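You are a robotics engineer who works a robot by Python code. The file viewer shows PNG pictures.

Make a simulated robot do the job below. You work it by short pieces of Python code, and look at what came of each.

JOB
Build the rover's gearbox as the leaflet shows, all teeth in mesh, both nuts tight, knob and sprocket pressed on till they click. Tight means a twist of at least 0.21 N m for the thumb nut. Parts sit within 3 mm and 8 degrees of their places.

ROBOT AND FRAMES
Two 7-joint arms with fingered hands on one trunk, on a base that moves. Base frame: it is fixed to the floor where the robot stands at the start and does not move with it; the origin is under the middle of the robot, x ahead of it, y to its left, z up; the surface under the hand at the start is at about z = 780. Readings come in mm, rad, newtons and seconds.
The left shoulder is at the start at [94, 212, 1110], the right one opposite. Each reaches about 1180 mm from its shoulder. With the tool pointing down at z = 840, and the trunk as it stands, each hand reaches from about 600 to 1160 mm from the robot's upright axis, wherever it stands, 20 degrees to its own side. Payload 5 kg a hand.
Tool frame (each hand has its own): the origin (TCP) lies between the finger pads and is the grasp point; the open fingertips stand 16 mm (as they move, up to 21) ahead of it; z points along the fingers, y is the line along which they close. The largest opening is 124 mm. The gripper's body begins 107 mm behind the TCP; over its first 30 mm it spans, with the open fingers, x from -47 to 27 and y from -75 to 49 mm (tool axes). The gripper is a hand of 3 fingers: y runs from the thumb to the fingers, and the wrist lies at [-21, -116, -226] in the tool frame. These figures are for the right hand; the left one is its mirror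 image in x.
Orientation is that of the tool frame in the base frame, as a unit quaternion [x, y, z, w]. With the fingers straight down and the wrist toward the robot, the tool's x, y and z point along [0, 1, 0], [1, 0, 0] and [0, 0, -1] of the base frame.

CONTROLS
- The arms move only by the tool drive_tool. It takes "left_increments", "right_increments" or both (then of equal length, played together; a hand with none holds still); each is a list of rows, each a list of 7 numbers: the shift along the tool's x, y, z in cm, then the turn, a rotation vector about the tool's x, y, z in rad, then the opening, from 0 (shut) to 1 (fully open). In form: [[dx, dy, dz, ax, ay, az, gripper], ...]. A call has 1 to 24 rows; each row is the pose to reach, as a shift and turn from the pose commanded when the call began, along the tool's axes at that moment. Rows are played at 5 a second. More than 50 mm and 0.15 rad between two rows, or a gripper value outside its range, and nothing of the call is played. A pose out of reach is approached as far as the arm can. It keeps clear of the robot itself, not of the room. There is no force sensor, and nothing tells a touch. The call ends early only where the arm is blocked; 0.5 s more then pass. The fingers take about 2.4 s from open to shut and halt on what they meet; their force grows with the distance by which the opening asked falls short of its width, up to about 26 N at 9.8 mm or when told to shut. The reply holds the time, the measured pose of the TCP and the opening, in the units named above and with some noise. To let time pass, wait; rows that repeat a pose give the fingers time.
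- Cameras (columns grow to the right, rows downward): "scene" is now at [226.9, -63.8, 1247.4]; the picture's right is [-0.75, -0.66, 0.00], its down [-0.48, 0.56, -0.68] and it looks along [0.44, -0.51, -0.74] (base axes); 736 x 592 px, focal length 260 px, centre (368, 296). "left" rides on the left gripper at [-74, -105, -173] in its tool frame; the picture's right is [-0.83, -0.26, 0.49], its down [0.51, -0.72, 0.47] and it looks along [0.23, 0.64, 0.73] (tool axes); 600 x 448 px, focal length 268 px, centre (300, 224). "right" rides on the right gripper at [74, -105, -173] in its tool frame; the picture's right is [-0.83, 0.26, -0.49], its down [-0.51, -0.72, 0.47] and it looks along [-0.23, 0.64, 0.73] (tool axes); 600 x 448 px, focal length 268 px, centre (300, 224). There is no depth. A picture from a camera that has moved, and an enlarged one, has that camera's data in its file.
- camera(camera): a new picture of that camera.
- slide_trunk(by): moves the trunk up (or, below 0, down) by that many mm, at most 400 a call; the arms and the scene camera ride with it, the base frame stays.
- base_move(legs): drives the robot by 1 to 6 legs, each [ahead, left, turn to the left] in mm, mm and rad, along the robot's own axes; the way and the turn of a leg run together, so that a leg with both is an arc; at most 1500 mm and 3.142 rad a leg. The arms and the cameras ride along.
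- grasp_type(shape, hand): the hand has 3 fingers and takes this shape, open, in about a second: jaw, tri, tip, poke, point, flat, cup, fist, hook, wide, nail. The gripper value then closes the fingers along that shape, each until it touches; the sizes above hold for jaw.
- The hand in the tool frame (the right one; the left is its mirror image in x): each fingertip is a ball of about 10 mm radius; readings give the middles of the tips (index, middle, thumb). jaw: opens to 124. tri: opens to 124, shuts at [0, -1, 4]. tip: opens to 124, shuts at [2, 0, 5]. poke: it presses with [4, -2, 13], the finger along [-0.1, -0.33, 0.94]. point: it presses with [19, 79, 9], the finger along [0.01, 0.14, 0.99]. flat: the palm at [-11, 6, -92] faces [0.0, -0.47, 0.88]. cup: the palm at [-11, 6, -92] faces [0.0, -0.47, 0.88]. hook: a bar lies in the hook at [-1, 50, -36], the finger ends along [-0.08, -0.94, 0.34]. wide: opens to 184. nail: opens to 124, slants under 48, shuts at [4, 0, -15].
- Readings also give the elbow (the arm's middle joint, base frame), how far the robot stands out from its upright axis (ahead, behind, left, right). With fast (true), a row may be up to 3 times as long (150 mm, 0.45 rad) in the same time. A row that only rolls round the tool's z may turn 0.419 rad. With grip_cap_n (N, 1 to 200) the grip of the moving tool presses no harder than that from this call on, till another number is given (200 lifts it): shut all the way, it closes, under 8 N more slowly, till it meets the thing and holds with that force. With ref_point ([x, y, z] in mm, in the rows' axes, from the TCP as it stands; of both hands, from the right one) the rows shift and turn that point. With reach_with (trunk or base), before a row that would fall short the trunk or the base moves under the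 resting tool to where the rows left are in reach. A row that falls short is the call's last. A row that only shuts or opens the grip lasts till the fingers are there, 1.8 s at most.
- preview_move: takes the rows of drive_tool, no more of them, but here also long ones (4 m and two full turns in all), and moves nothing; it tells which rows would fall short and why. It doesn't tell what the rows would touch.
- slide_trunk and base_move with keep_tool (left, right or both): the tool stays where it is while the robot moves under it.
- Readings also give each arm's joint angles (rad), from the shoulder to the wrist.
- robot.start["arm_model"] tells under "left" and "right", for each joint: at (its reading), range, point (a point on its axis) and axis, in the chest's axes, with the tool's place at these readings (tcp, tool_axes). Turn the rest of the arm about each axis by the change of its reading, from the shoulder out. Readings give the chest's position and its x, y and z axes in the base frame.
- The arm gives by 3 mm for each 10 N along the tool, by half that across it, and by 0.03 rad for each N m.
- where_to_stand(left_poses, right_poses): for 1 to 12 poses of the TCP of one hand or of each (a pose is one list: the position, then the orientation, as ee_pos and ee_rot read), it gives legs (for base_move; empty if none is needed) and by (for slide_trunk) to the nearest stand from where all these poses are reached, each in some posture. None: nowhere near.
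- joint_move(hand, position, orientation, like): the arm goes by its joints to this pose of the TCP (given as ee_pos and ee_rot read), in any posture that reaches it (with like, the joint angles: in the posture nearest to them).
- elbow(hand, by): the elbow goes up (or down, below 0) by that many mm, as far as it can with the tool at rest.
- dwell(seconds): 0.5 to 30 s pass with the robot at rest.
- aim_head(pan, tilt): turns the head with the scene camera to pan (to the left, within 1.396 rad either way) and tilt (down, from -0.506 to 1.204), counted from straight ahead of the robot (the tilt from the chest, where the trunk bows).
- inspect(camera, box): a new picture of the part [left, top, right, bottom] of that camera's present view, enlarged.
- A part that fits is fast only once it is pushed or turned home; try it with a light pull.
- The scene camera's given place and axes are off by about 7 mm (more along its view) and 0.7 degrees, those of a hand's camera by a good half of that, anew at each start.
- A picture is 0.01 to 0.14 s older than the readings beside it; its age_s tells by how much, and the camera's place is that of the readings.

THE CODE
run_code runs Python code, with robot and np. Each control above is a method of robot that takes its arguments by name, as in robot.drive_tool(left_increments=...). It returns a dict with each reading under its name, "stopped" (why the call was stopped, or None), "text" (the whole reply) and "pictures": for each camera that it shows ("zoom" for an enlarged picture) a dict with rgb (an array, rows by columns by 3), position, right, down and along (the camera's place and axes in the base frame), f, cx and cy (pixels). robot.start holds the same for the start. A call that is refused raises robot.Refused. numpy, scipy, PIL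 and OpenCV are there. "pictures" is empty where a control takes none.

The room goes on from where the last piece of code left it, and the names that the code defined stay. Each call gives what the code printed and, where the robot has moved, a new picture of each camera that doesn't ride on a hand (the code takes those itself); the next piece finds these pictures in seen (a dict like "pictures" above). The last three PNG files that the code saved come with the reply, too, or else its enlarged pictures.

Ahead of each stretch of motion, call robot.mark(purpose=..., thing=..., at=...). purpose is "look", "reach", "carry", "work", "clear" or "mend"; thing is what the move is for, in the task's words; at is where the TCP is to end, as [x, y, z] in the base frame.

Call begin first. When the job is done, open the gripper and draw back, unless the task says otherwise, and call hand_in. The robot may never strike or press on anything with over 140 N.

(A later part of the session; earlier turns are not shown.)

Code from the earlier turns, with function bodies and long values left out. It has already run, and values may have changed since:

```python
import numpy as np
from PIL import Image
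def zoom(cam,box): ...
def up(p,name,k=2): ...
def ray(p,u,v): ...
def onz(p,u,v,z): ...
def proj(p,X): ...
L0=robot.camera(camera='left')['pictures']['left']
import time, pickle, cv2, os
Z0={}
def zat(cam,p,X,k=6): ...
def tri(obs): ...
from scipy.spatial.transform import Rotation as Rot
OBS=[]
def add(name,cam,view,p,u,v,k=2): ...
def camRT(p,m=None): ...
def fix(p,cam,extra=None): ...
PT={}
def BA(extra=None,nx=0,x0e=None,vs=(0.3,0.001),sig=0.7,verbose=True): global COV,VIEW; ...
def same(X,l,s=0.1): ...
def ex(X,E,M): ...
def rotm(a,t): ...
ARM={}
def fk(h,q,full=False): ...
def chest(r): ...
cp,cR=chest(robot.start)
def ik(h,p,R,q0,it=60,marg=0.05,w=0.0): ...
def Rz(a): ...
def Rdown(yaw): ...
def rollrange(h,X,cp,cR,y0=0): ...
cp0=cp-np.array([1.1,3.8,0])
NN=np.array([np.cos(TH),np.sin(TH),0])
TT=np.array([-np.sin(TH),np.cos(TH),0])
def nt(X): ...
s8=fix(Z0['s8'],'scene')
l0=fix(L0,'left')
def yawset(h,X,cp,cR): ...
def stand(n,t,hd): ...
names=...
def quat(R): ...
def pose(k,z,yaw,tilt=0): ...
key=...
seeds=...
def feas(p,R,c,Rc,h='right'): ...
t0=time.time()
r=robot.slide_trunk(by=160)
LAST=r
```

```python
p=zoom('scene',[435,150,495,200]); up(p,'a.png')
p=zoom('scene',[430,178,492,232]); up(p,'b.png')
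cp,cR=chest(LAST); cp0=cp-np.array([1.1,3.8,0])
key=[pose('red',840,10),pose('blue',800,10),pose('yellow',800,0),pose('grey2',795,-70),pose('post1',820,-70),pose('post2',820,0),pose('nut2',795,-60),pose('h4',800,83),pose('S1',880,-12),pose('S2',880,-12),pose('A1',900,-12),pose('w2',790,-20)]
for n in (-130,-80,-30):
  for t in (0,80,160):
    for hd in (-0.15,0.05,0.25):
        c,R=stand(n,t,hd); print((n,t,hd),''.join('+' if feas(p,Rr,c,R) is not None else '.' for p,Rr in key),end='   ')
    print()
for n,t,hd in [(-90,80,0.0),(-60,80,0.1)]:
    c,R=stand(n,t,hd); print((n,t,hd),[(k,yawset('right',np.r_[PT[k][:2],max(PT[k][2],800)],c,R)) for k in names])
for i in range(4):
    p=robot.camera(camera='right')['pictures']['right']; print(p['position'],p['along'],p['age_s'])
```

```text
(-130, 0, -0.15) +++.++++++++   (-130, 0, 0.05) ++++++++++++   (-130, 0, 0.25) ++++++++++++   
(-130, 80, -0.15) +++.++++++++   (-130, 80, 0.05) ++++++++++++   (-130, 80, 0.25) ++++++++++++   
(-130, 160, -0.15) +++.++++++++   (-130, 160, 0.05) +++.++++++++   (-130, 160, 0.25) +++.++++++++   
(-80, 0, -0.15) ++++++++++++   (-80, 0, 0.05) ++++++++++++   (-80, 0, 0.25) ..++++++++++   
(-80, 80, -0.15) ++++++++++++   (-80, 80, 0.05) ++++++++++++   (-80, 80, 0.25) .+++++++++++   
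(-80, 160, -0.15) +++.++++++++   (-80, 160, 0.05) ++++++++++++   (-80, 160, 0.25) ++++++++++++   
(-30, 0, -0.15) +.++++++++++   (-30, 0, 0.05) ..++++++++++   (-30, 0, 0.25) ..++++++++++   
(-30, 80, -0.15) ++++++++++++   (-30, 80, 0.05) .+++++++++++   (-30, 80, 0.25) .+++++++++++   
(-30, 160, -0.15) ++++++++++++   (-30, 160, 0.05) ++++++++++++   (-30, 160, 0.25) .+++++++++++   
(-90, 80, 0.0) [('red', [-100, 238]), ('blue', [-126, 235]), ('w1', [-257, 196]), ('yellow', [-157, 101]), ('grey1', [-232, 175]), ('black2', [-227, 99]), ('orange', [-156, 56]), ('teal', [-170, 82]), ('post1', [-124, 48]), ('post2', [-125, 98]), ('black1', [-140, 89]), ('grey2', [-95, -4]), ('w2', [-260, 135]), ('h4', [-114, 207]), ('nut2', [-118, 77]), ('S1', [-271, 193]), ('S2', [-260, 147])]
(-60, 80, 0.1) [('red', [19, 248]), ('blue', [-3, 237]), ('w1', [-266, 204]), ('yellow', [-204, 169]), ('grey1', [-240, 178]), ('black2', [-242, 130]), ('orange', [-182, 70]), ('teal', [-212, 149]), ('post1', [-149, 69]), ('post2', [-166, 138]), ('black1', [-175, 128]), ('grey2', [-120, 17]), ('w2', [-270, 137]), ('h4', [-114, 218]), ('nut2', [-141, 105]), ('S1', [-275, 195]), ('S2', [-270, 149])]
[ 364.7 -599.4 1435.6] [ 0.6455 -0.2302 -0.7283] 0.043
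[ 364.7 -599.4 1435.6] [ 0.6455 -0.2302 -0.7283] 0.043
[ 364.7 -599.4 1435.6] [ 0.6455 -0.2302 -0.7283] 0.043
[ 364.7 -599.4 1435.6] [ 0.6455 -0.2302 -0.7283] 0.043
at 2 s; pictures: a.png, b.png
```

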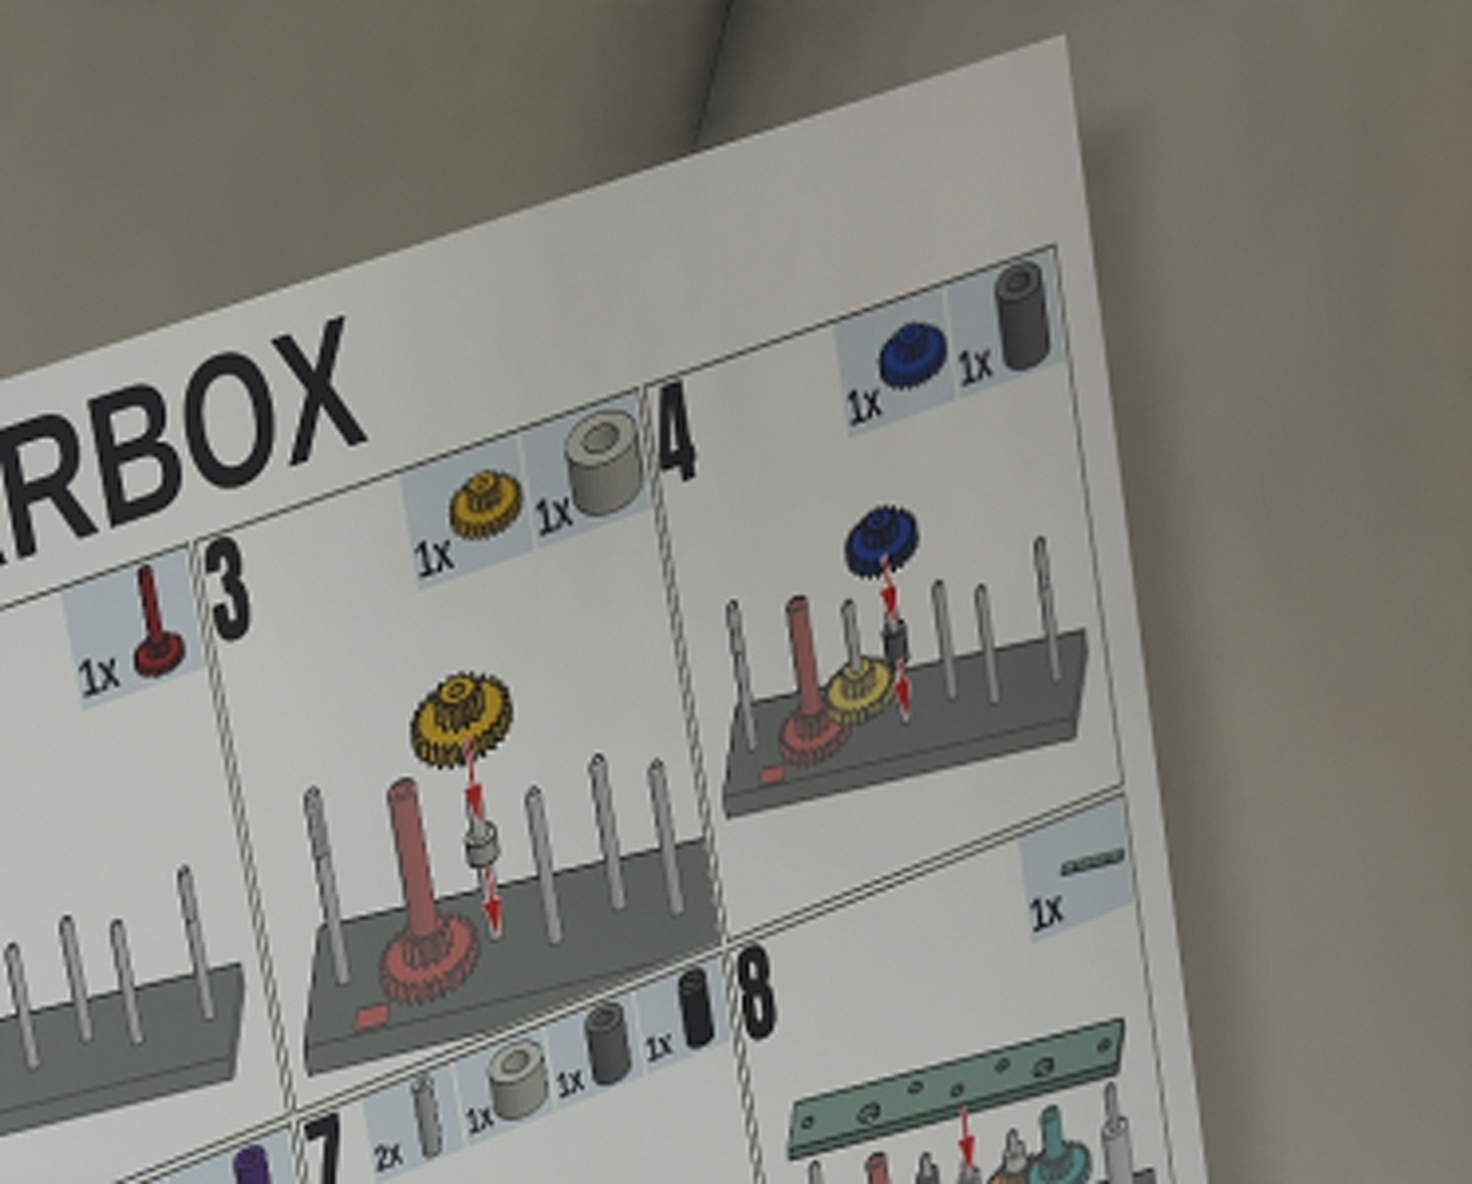

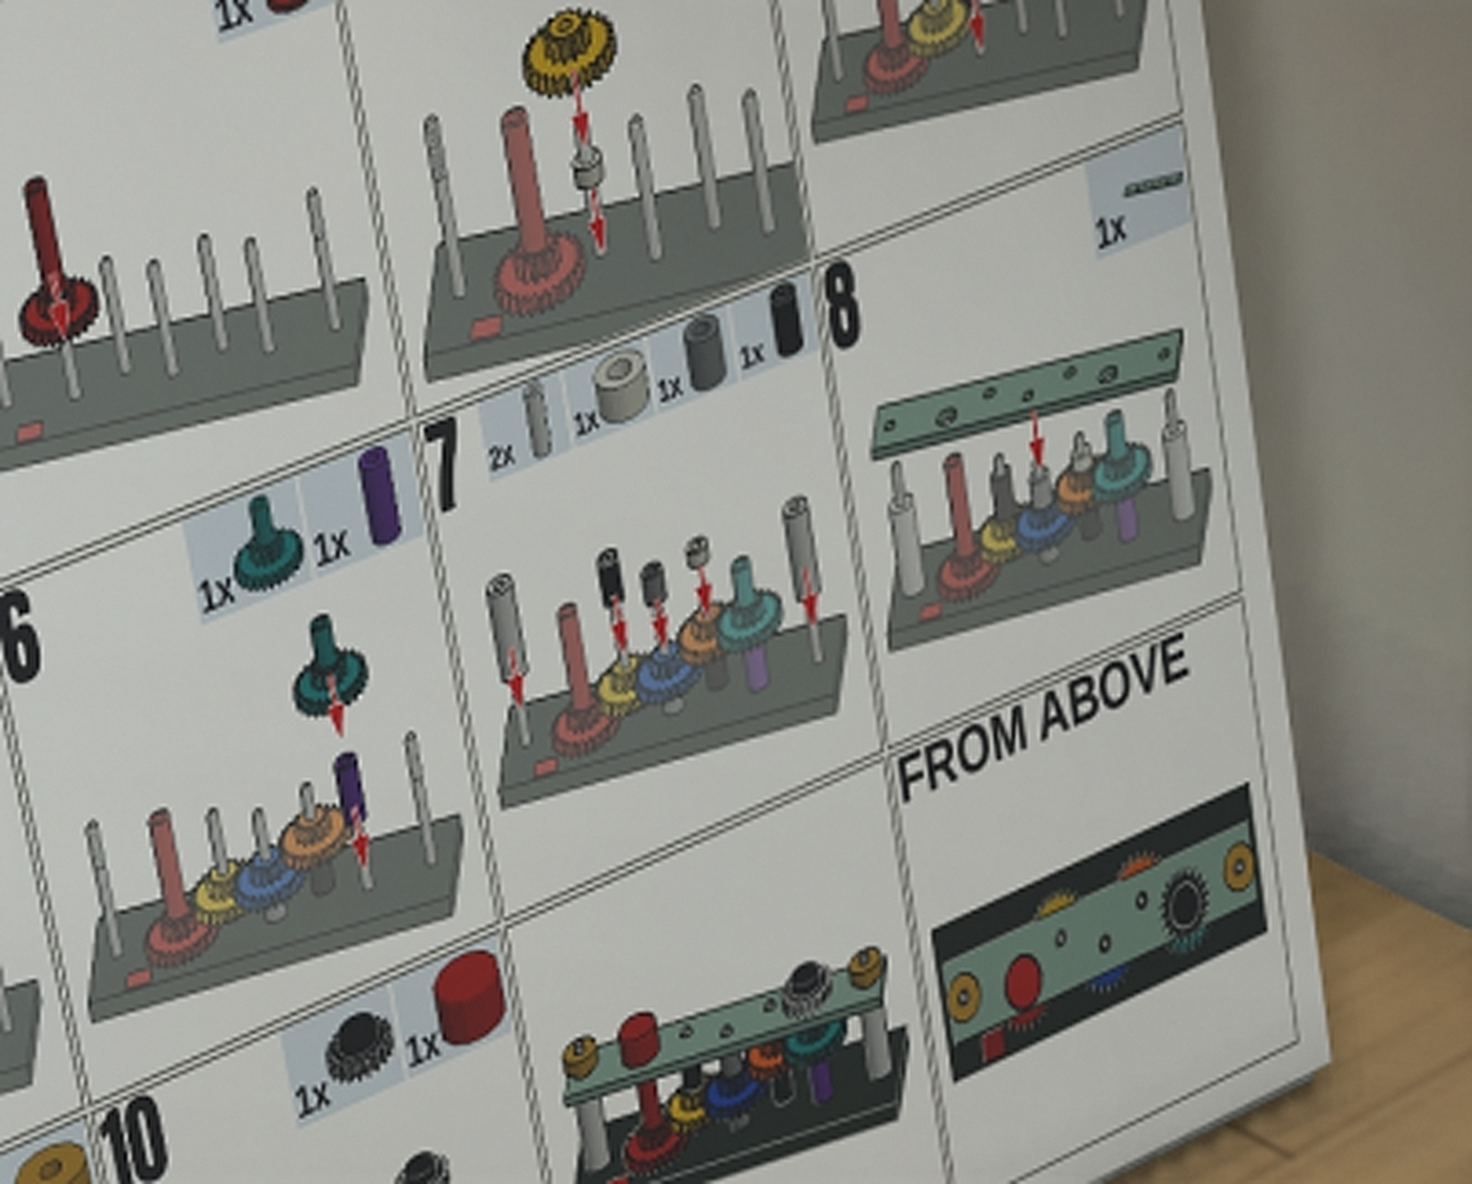

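```python
from scipy.ndimage import map_coordinates, gaussian_filter
from scipy.optimize import minimize
def projN(p,X):
    d=np.asarray(X,float)-np.array(p['position']); a=d@np.array(p['along'])
    return np.stack([p['cx']+p['f']*(d@np.array(p['right']))/a, p['cy']+p['f']*(d@np.array(p['down']))/a],-1)
def rect(p,X,half=12,res=0.08,ax=None):
    n=int(2*half/res); g=(np.arange(n)+.5)*res-half
    ex,ey=(-TT,-NN) if ax is None else ax
    G=np.array(X)+g[None,:,None]*ex+g[:,None,None]*ey
    uv=(projN(p,G)-0.5).astype(np.float32)
    return cv2.remap(p['rgb'],uv[...,0],uv[...,1],cv2.INTER_CUBIC)
def montage(ims,name,cols=5,labels=None):
    h=max(i.shape[0] for i in ims); w=max(i.shape[1] for i in ims); rows=(len(ims)+cols-1)//cols
    M=np.zeros((rows*h,min(cols,len(ims))*w,3),np.uint8)
    for i,im in enumerate(ims):
        im=np.ascontiguousarray(im).copy()
        if labels: cv2.putText(im,str(labels[i]),(3,14),cv2.FONT_HERSHEY_SIMPLEX,0.5,(255,255,255),1,cv2.LINE_AA)
        M[(i//cols)*h:(i//cols)*h+im.shape[0],(i%cols)*w:(i%cols)*w+im.shape[1]]=im
    Image.fromarray(M).save(name)
def radial(p,X,rmax=16):
    im=gaussian_filter(p['rgb'].astype(float),(0.6,0.6,0)); th=np.linspace(0,2*np.pi,90,endpoint=False); rs=np.arange(0.5,rmax,0.05)
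    G=np.array(X)+rs[:,None,None]*np.stack([np.cos(th),np.sin(th),0*th],-1)[None]
    uv=projN(p,G)-.5; v=np.stack([map_coordinates(im[...,c],[uv[...,1],uv[...,0]],order=1) for c in range(3)],-1)
    g=np.sqrt(np.linalg.norm(np.gradient(v,axis=0),axis=2)).mean(1)
    pk=[i for i in range(1,len(g)-1) if g[i]>g[i-1] and g[i]>g[i+1]]; pk=sorted(pk,key=lambda i:-g[i])[:3]
    return [round(float(rs[i]),2) for i in sorted(pk)]
ims=[];lab=[]
for z,ks in [('r_base1',['S1','A1','A2']),('r_base2',['A3','A4','A5']),('s_base',['S1','A1','A5','knob','w2']),('r5',['w1']),('s3',['red','blue']),('s2',['teal','post1','purple','grey1']),('s1',['nut1','h4'])]:
    p=fix(Z0[z],{'s':'scene','r':'right'}[z[0]],VIEW[{'s':'scene0','r':'right0'}[z[0]]])
    for k in ks:
        ims.append(rect(p,PT[k],half=18 if k in('knob','nut1','blue') else 12,res=0.12 if k in('knob','nut1','blue') else 0.08)); lab.append(k); print(z,k,radial(p,PT[k],18))
montage(ims,'a.png',5,lab)
```

```text
r_base1 S1 [2.95, 4.05, 4.25]
r_base1 A1 [2.0, 2.8, 3.75]
r_base1 A2 [1.95, 2.7, 3.8]
r_base2 A3 [2.0, 2.75, 4.05]
r_base2 A4 [2.05, 2.8, 4.05]
r_base2 A5 [2.05, 2.85, 4.0]
s_base S1 [2.9, 4.0, 8.6]
s_base A1 [2.75, 2.95, 3.15]
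s_base A5 [2.25, 2.45, 2.8]
s_base knob [11.1, 11.35, 15.55]
s_base w2 [4.25, 8.5, 16.4]
r5 w1 [4.25, 8.45, 10.15]
s3 red [1.6, 4.25, 7.35]
s3 blue [4.25, 9.2, 9.8]
s2 teal [3.2, 4.2, 7.3]
s2 post1 [1.25, 4.2, 4.4]
s2 purple [2.65, 4.25, 8.45]
s2 grey1 [4.3, 8.6, 8.7]
s1 nut1 [4.35, 4.45, 13.55]
s1 h4 [0.7, 1.15, 4.75]
at 2 s; pictures: a.png
```

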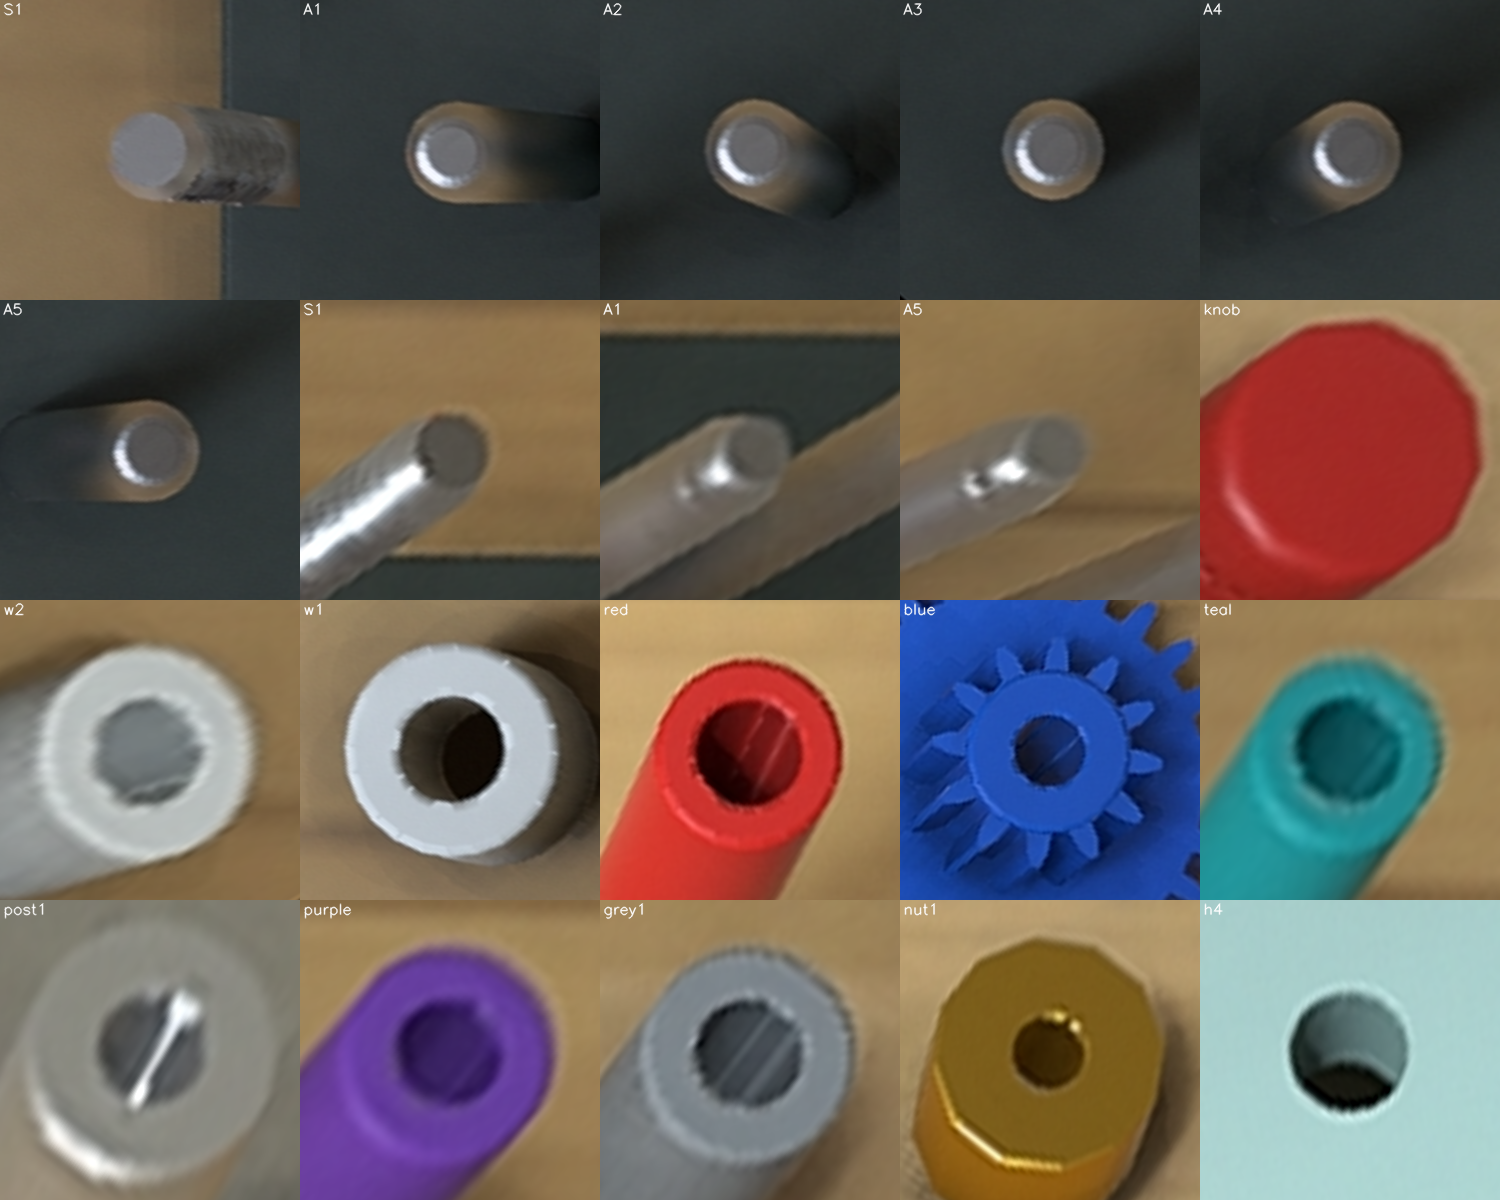

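```python
def circ(r,dz=0,n=72,a0=0,a1=2*np.pi):
    th=a0+(np.arange(n)+.5)/n*(a1-a0); N=np.stack([np.cos(th),np.sin(th),0*th],-1); return N*r+[0,0,dz],N
def sil(p,X,r,z0,z1,n=20):
    d=np.array(X)-p['position']; d[2]=0; d/=np.linalg.norm(d); s=np.array([-d[1],d[0],0]); zs=np.linspace(z0,z1,n)[:,None]*[0,0,1]
    return np.r_[zs+s*r,zs-s*r],np.r_[np.tile(s,(n,1)),np.tile(-s,(n,1))]
def model(k,p,X):
    if k[0]=='A': L=[circ(2.0,0,40),circ(2.8,-.5,30),sil(p,X,4,-5,-16,24)]
    elif k[0]=='S': L=[circ(2.9,0,72),sil(p,X,4,-4,-14,12)]
    elif k in('h2','h6'): L=[circ(RBIG)]
    elif k[0]=='h': L=[circ(4.75)]
    elif k in('red','teal'): L=[circ(4.25),circ(7.4,-.1)]
    elif k in('blue','yellow','orange'): L=[circ(4.25),circ(9.4,-.1,36)]
    elif k[:4]=='post': L=[circ(4.25),circ(9.9,-.1)]
    elif k[:3]=='nut': L=[circ(4.3)]
    else: L=[circ(4.25),circ(8.45,-.1)]
    return np.concatenate([a for a,b in L]),np.concatenate([b for a,b in L])
RBIG=8.25
def fitf(p,k,X,rng=3.0,mod=None,dl=None):
    X=np.array(X,float); P,N=model(k,p,X) if mod is None else mod
    mmpp=np.linalg.norm(X-p['position'])/p['f']; dl=dl or max(0.2,0.8*mmpp)
    im=gaussian_filter(p['rgb'].astype(np.float32),(0.7,0.7,0))
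    def sc(S):
        G=X+np.c_[S,np.zeros(len(S))][:,None,:]+P[None]
        a=(projN(p,G+N*dl)-.5); b=(projN(p,G-N*dl)-.5)
        va=np.stack([map_coordinates(im[...,c],[a[...,1],a[...,0]],order=1,mode='nearest') for c in range(3)],-1)
        vb=np.stack([map_coordinates(im[...,c],[b[...,1],b[...,0]],order=1,mode='nearest') for c in range(3)],-1)
        return np.sqrt(np.linalg.norm(va-vb,axis=-1)+2).mean(1)
    c=np.zeros(2)
    for R,st in ((rng,0.2),(0.25,0.05),(0.05,0.0125)):
        g=np.arange(-R,R+1e-6,st); S=c+np.stack(np.meshgrid(g,g),-1).reshape(-1,2); s=sc(S); c=S[s.argmax()]
        if R==rng: q=s.max()/np.median(s)
    return X+np.r_[c,0],float(q)
def draw(p,X,rs,half=12,res=0.1):
    im=rect(p,X,half,res).copy(); n=im.shape[0]
    for r in rs:
        for t in np.arange(0,2*np.pi,np.pi/12):
            cv2.circle(im,(int(round((n/2-.5+r/res*np.cos(t))*16)),int(round((n/2-.5+r/res*np.sin(t))*16))),10,(0,255,0),-1,cv2.LINE_AA,4)
    return im
def rads(k): return [2.0] if k[0]=='A' else [2.9] if k[0]=='S' else [RBIG] if k in('h2','h6') else [4.75] if k[0]=='h' else [4.25]
def inside(p,X,m=12):
    uv=projN(p,np.array(X)+m*np.array([[1,0,0],[-1,0,0],[0,1,0],[0,-1,0]])); h,w=p['rgb'].shape[:2]
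    return bool((uv[:,0]>0).all() and (uv[:,0]<w).all() and (uv[:,1]>0).all() and (uv[:,1]<h).all() and (np.array(X)-p['position'])@p['along']>0)
PEND={}
def survey(cam,view,ks,name='a.png',rng=3.0,pics=None):
    pics=[] if pics is None else pics; full=robot.camera(camera=cam)['pictures'][cam] if not pics else None
    ims=[];lab=[];PEND[view]={}
    for k in ks:
        X=PT[k]; z=None
        for c in pics:
            if inside(fix(c,cam),X,14): z=c; break
        if z is None:
            if full is None or not inside(fix(full,cam),X,8): continue
            z=zat(cam,fix(full,cam),X); pics.append(z)
        p=fix(z,cam); Y,q=fitf(p,k,X,rng); u,v=proj(p,Y)
        PEND[view][k]=(k,cam,view,{a:b for a,b in z.items() if a!='rgb'},u,v)
        ims.append(draw(p,Y,rads(k))); lab.append('%s %.1f %.1f q%.2f'%(k,*(Y-X)[:2],q))
    if ims: montage(ims,name,6,lab)
    return pics
def accept(view,skip=()):
    for k,o in PEND[view].items():
        if k in skip: continue
        OBS[:]=[x for x in OBS if not (x[0]==k and x[2]==view)]; OBS.append(o)
print(radial(fix(Z0['s4'],'scene'),PT['h6']))
PINS=['S1','A1','A2','A3','A4','A5','S2']; PARTS=['red','blue','yellow','orange','teal','w1','w2','grey1','grey2','black1','black2','purple','post1','post2','nut1','nut2']; HOLES=['h%d'%i for i in range(1,8)]
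survey('scene','scene0',PINS+PARTS+HOLES,'a.png',1.0,[Z0[k] for k in ('s_base','s1','s2','s3','s4')])
survey('right','right0',PINS+[k for k in PARTS if k!='black2']+HOLES,'b.png',1.0,[Z0[k] for k in ('r_base1','r_base2','r5','r4','r3')])
_=survey('right','right1',PINS+PARTS+HOLES,'c.png',4.0)
```

```text
[3.8, 4.25, 8.45]
at 2 s; pictures: a.png, b.png, c.png
```

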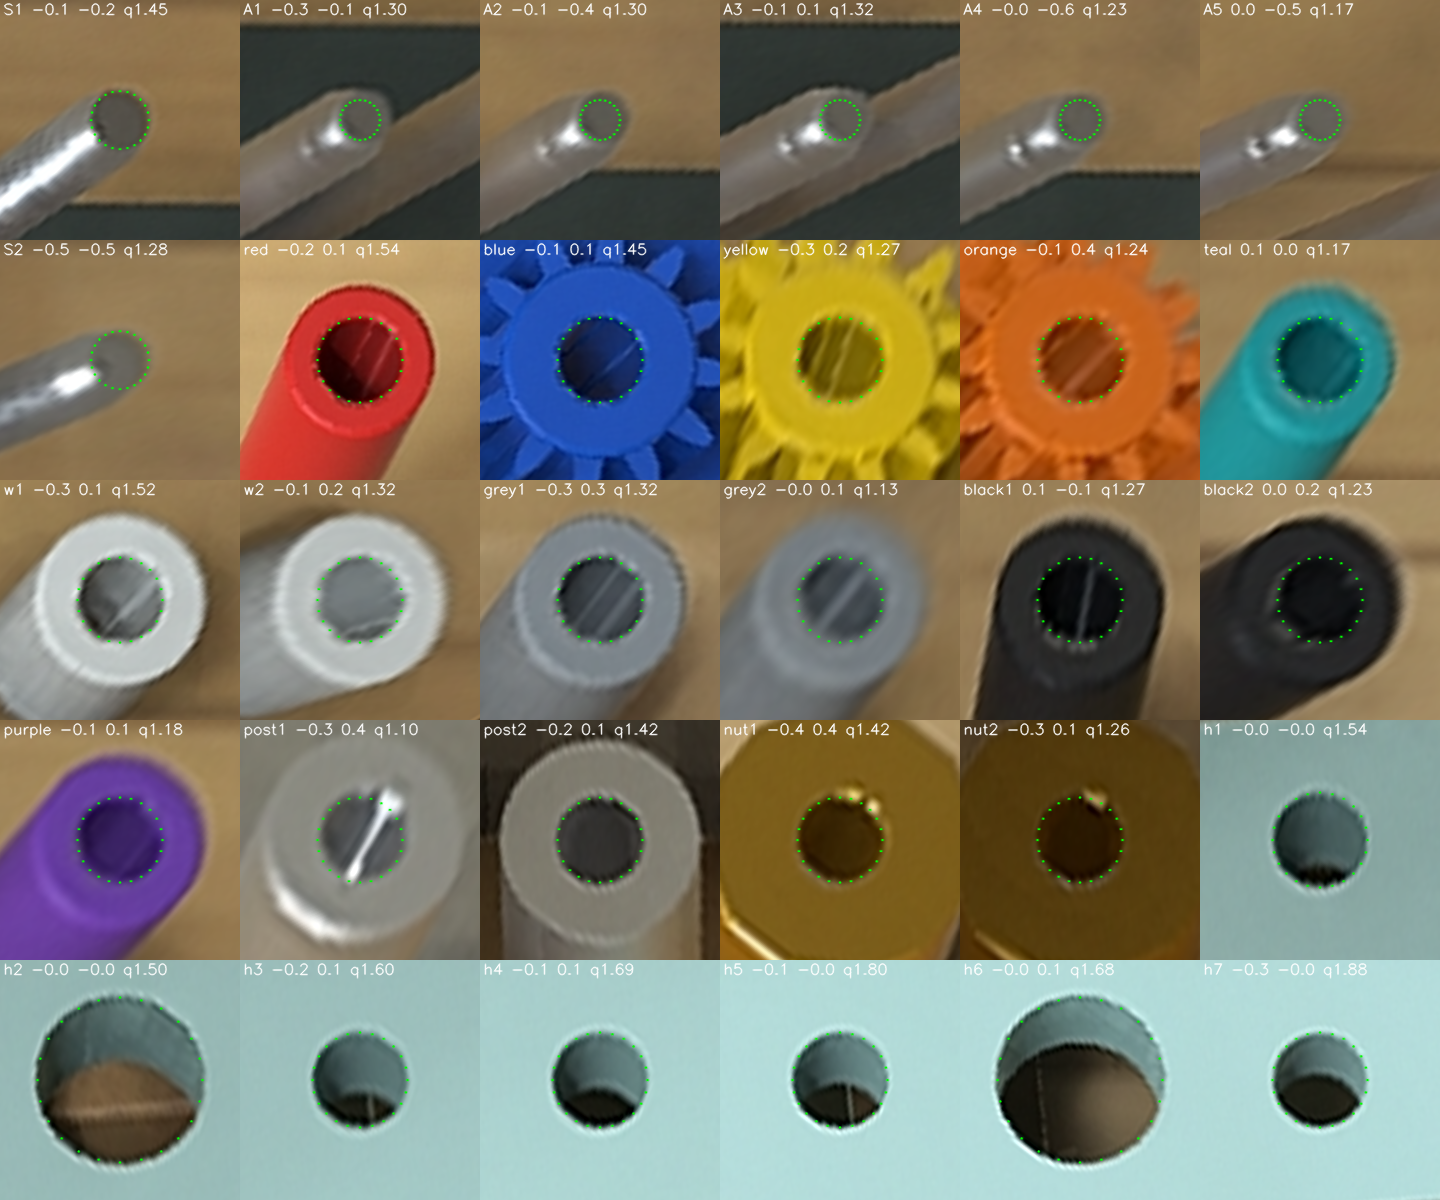

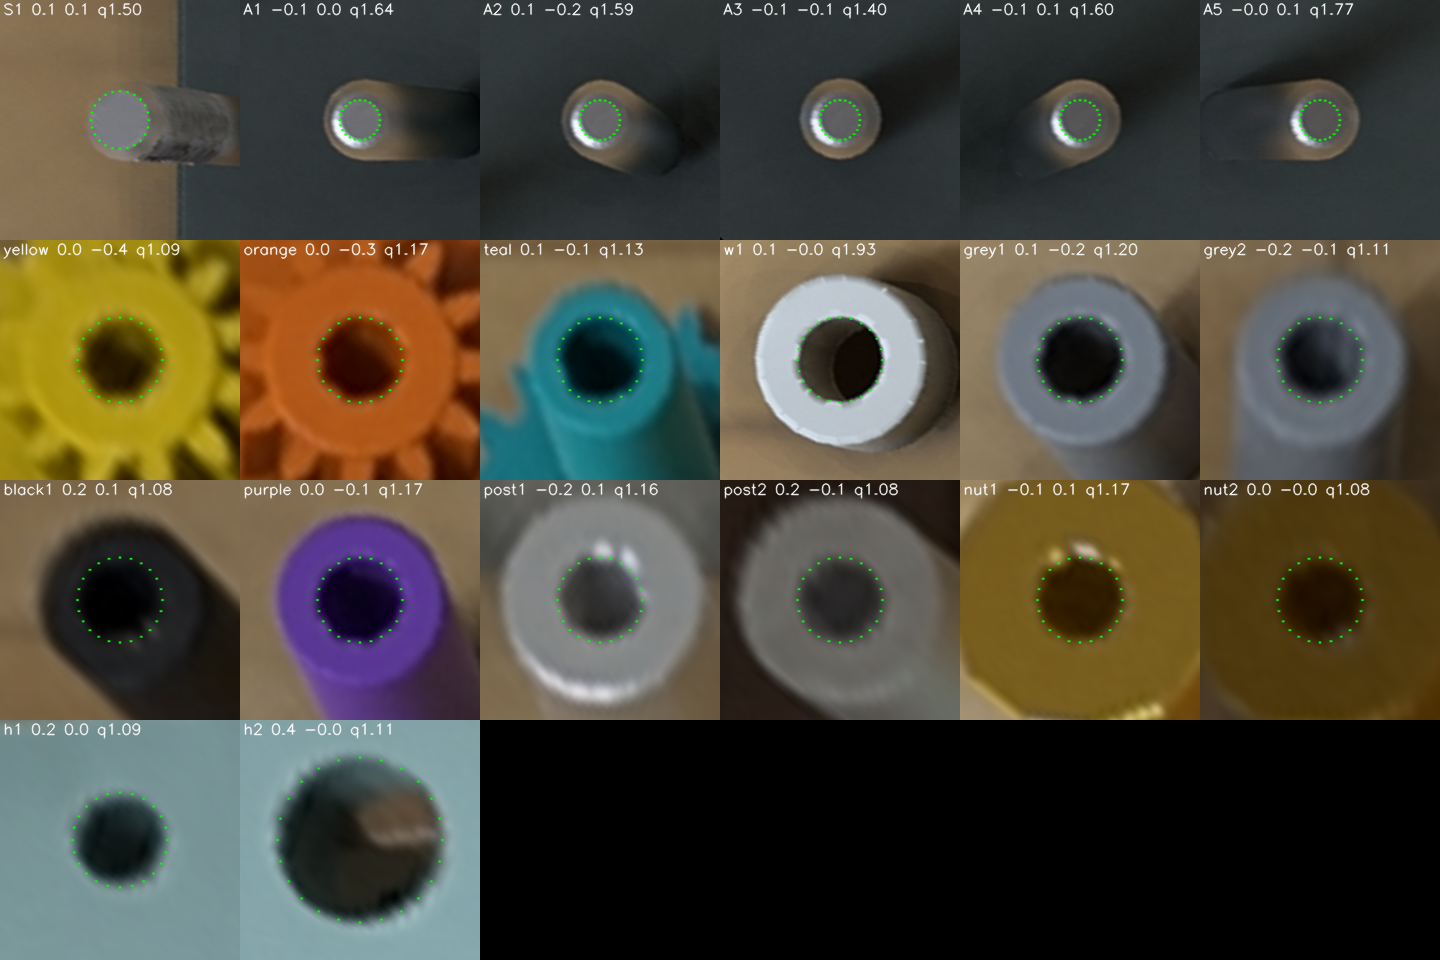

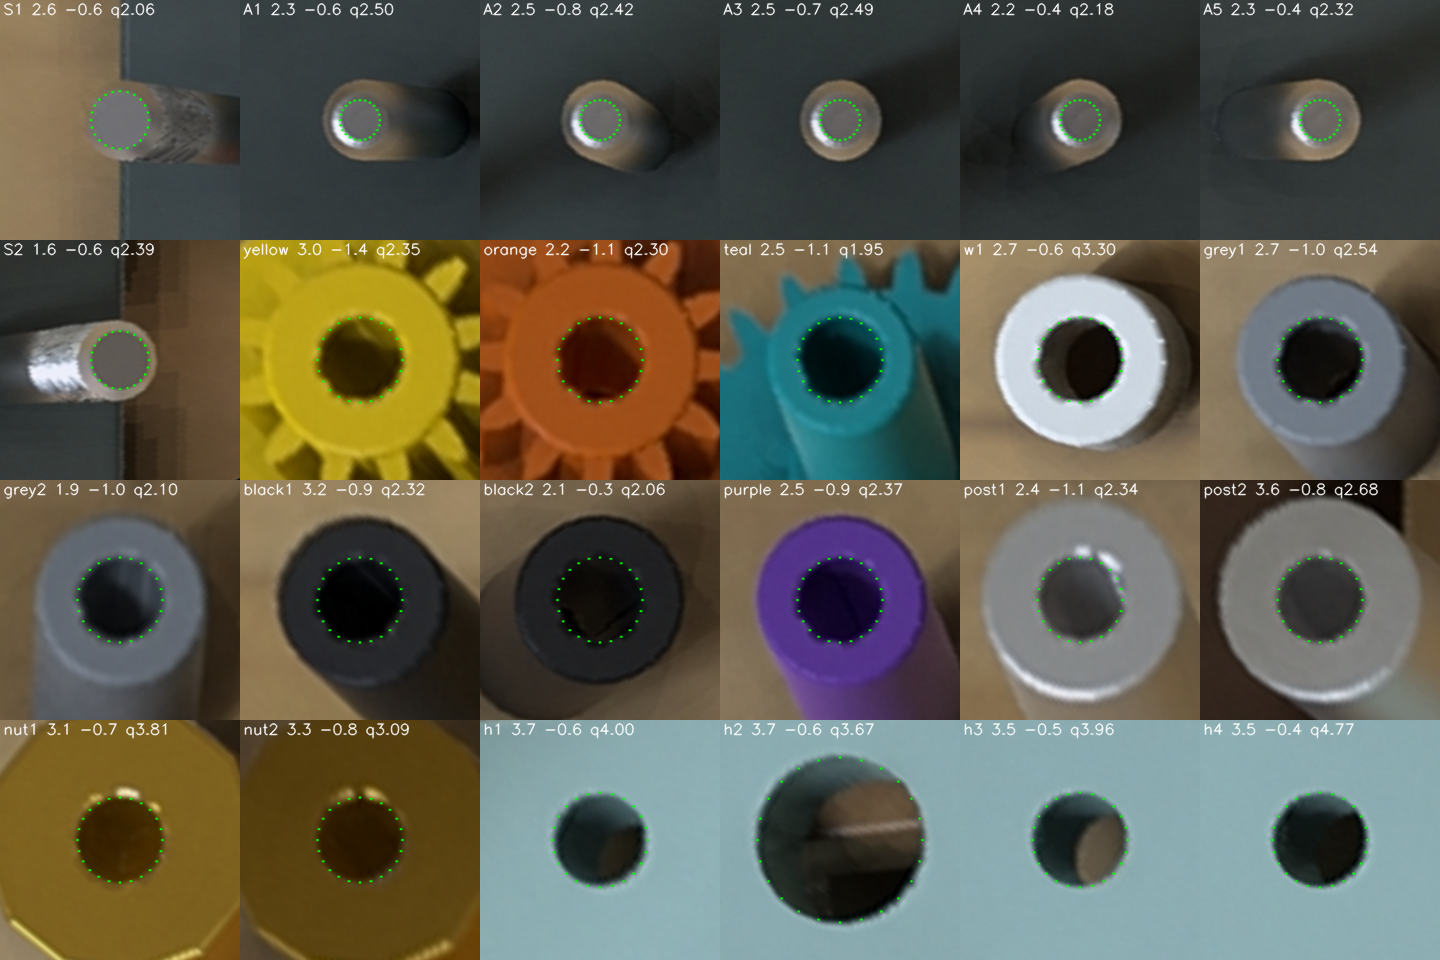

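```python
RBIG=8.45
accept('scene0');accept('right0');accept('right1')
survey('scene','scene1',PINS+PARTS+HOLES,'a.png',5.0)
survey('left','left1',['post2','nut2','black1','yellow']+HOLES,'b.png',6.0)
robot.mark(purpose='reach',thing='red gear',at=[431,-224,845])
r=robot.base_move(legs=[[-64,82,0]]); print(r['text']); LAST=r
```

```text
time_s: 4.5
left_ee_pos: [729.1, -44.8, 1178.6]
left_ee_rot: [0.707, 0.707, 0.002, 0.0]
left_opening: 123.5
left_shape: jaw
left_fingertips: [[-9.6, 71.2, 4.0], [16.1, 72.3, 5.0], [-0.4, -71.7, 2.2]]
left_joint angles: [1.588, -0.033, -0.684, 1.567, 0.316, -1.976, 0.756]
left_elbow: [446.1, 253.8, 1100.6]
right_ee_pos: [407.4, -589.5, 1264.9]
right_ee_rot: [0.706, 0.708, 0.001, 0.001]
right_opening: 123.6
right_shape: jaw
right_fingertips: [[8.9, 70.7, 3.4], [-16.1, 72.5, 5.3], [-0.2, -73.0, 2.6]]
right_joint angles: [0.501, 1.211, 0.873, 1.878, 1.353, -1.904, 0.03]
right_elbow: [38.6, -588.2, 1126.7]
trunk travel left (down, up): [-460.0, 104.0]
robot x, y, heading: [-63.2, 82.3, 0.002]
stands out: [889.0, 260.0, 287.0, 772.0]
chest position: [-15.9, 80.4, 1275.9]
chest axes: [[0.9087, 0.0023, -0.4175], [-0.0024, 1.0, 0.0002], [0.4175, 0.0008, 0.9087]]
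head pan, tilt: [-0.853, 0.829]
at 4 s; pictures: scene, a.png, b.png
```

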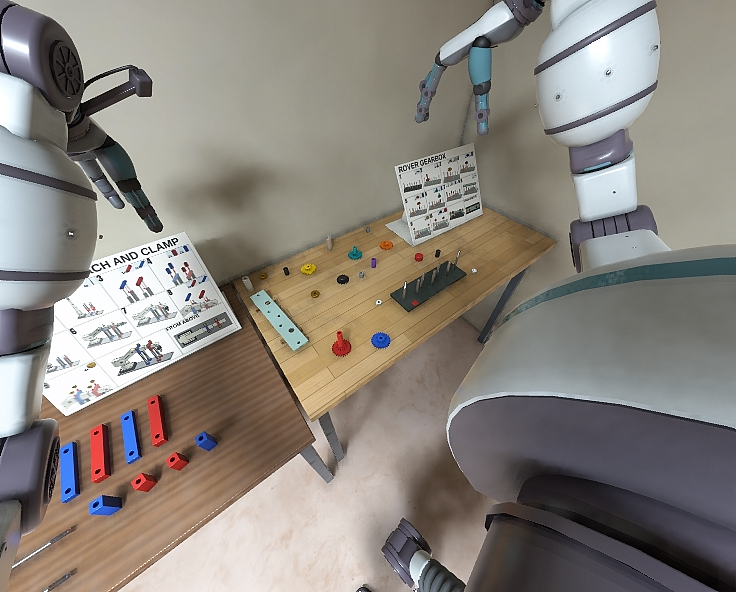

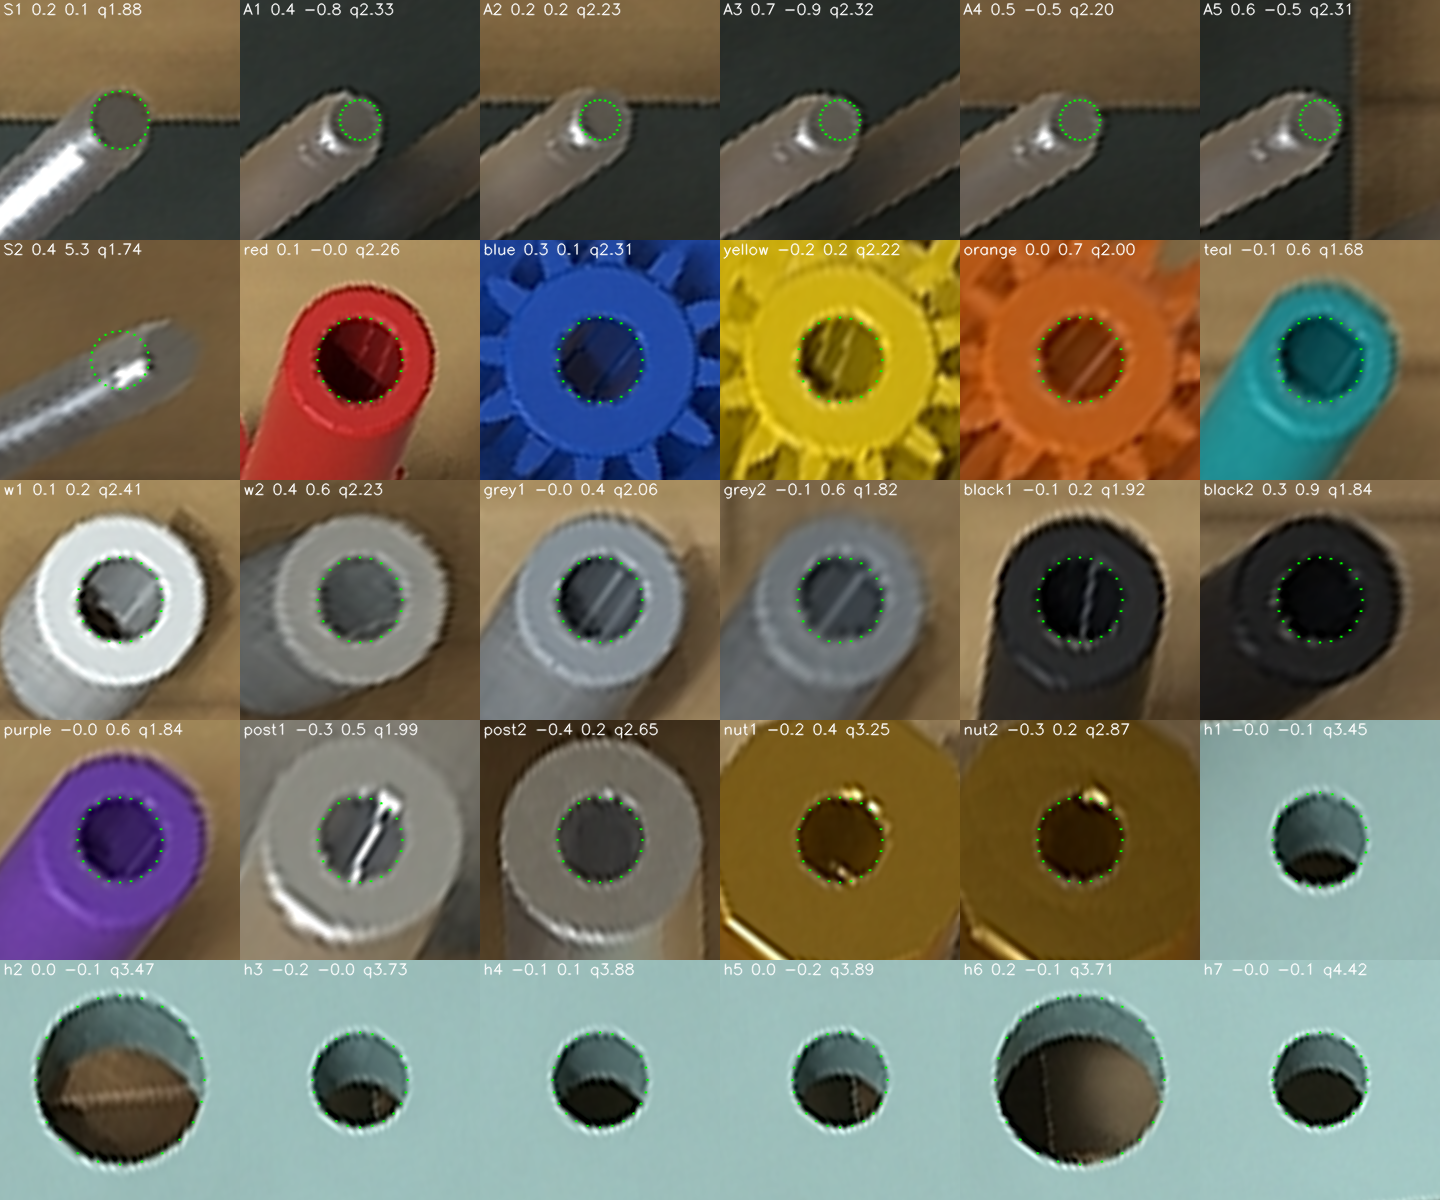

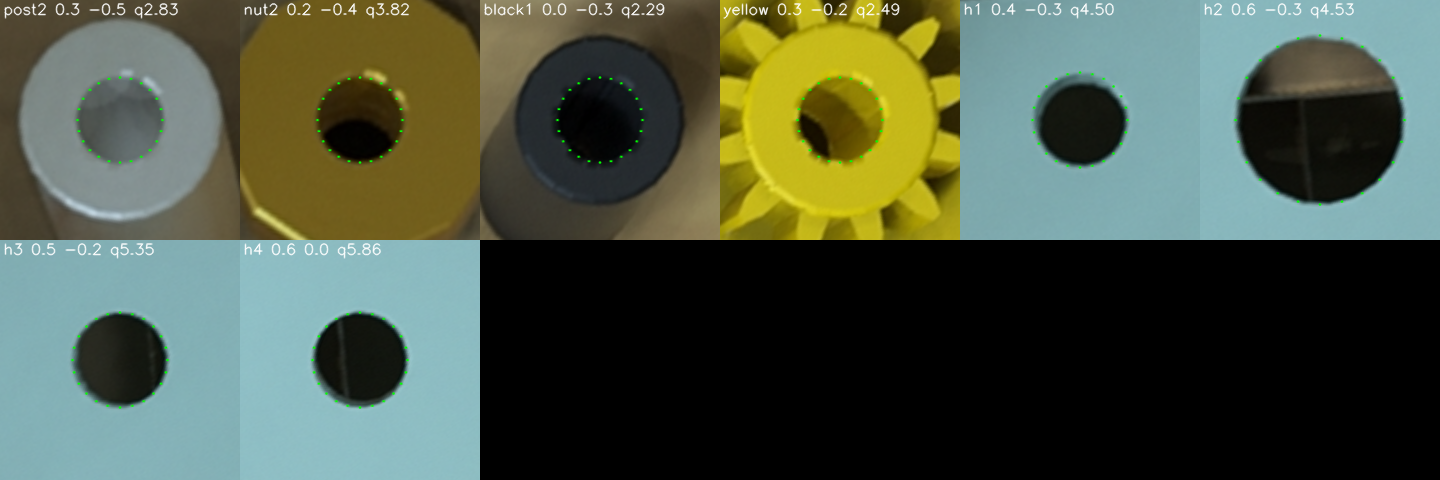

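```python
accept('scene1',skip=PINS); accept('left1')
OBS[:]=[o for o in OBS if not(o[1]=='scene' and o[0][0]=='A')]
survey('scene','scene2',['S1']+PARTS+HOLES,'a.png',4.0)
survey('right','right2',PINS+PARTS+HOLES,'b.png',5.0)
_=survey('left','left2',['post2','nut2','black1']+HOLES,'c.png',5.0)
```

```text
at 4 s; pictures: a.png, b.png, c.png
```

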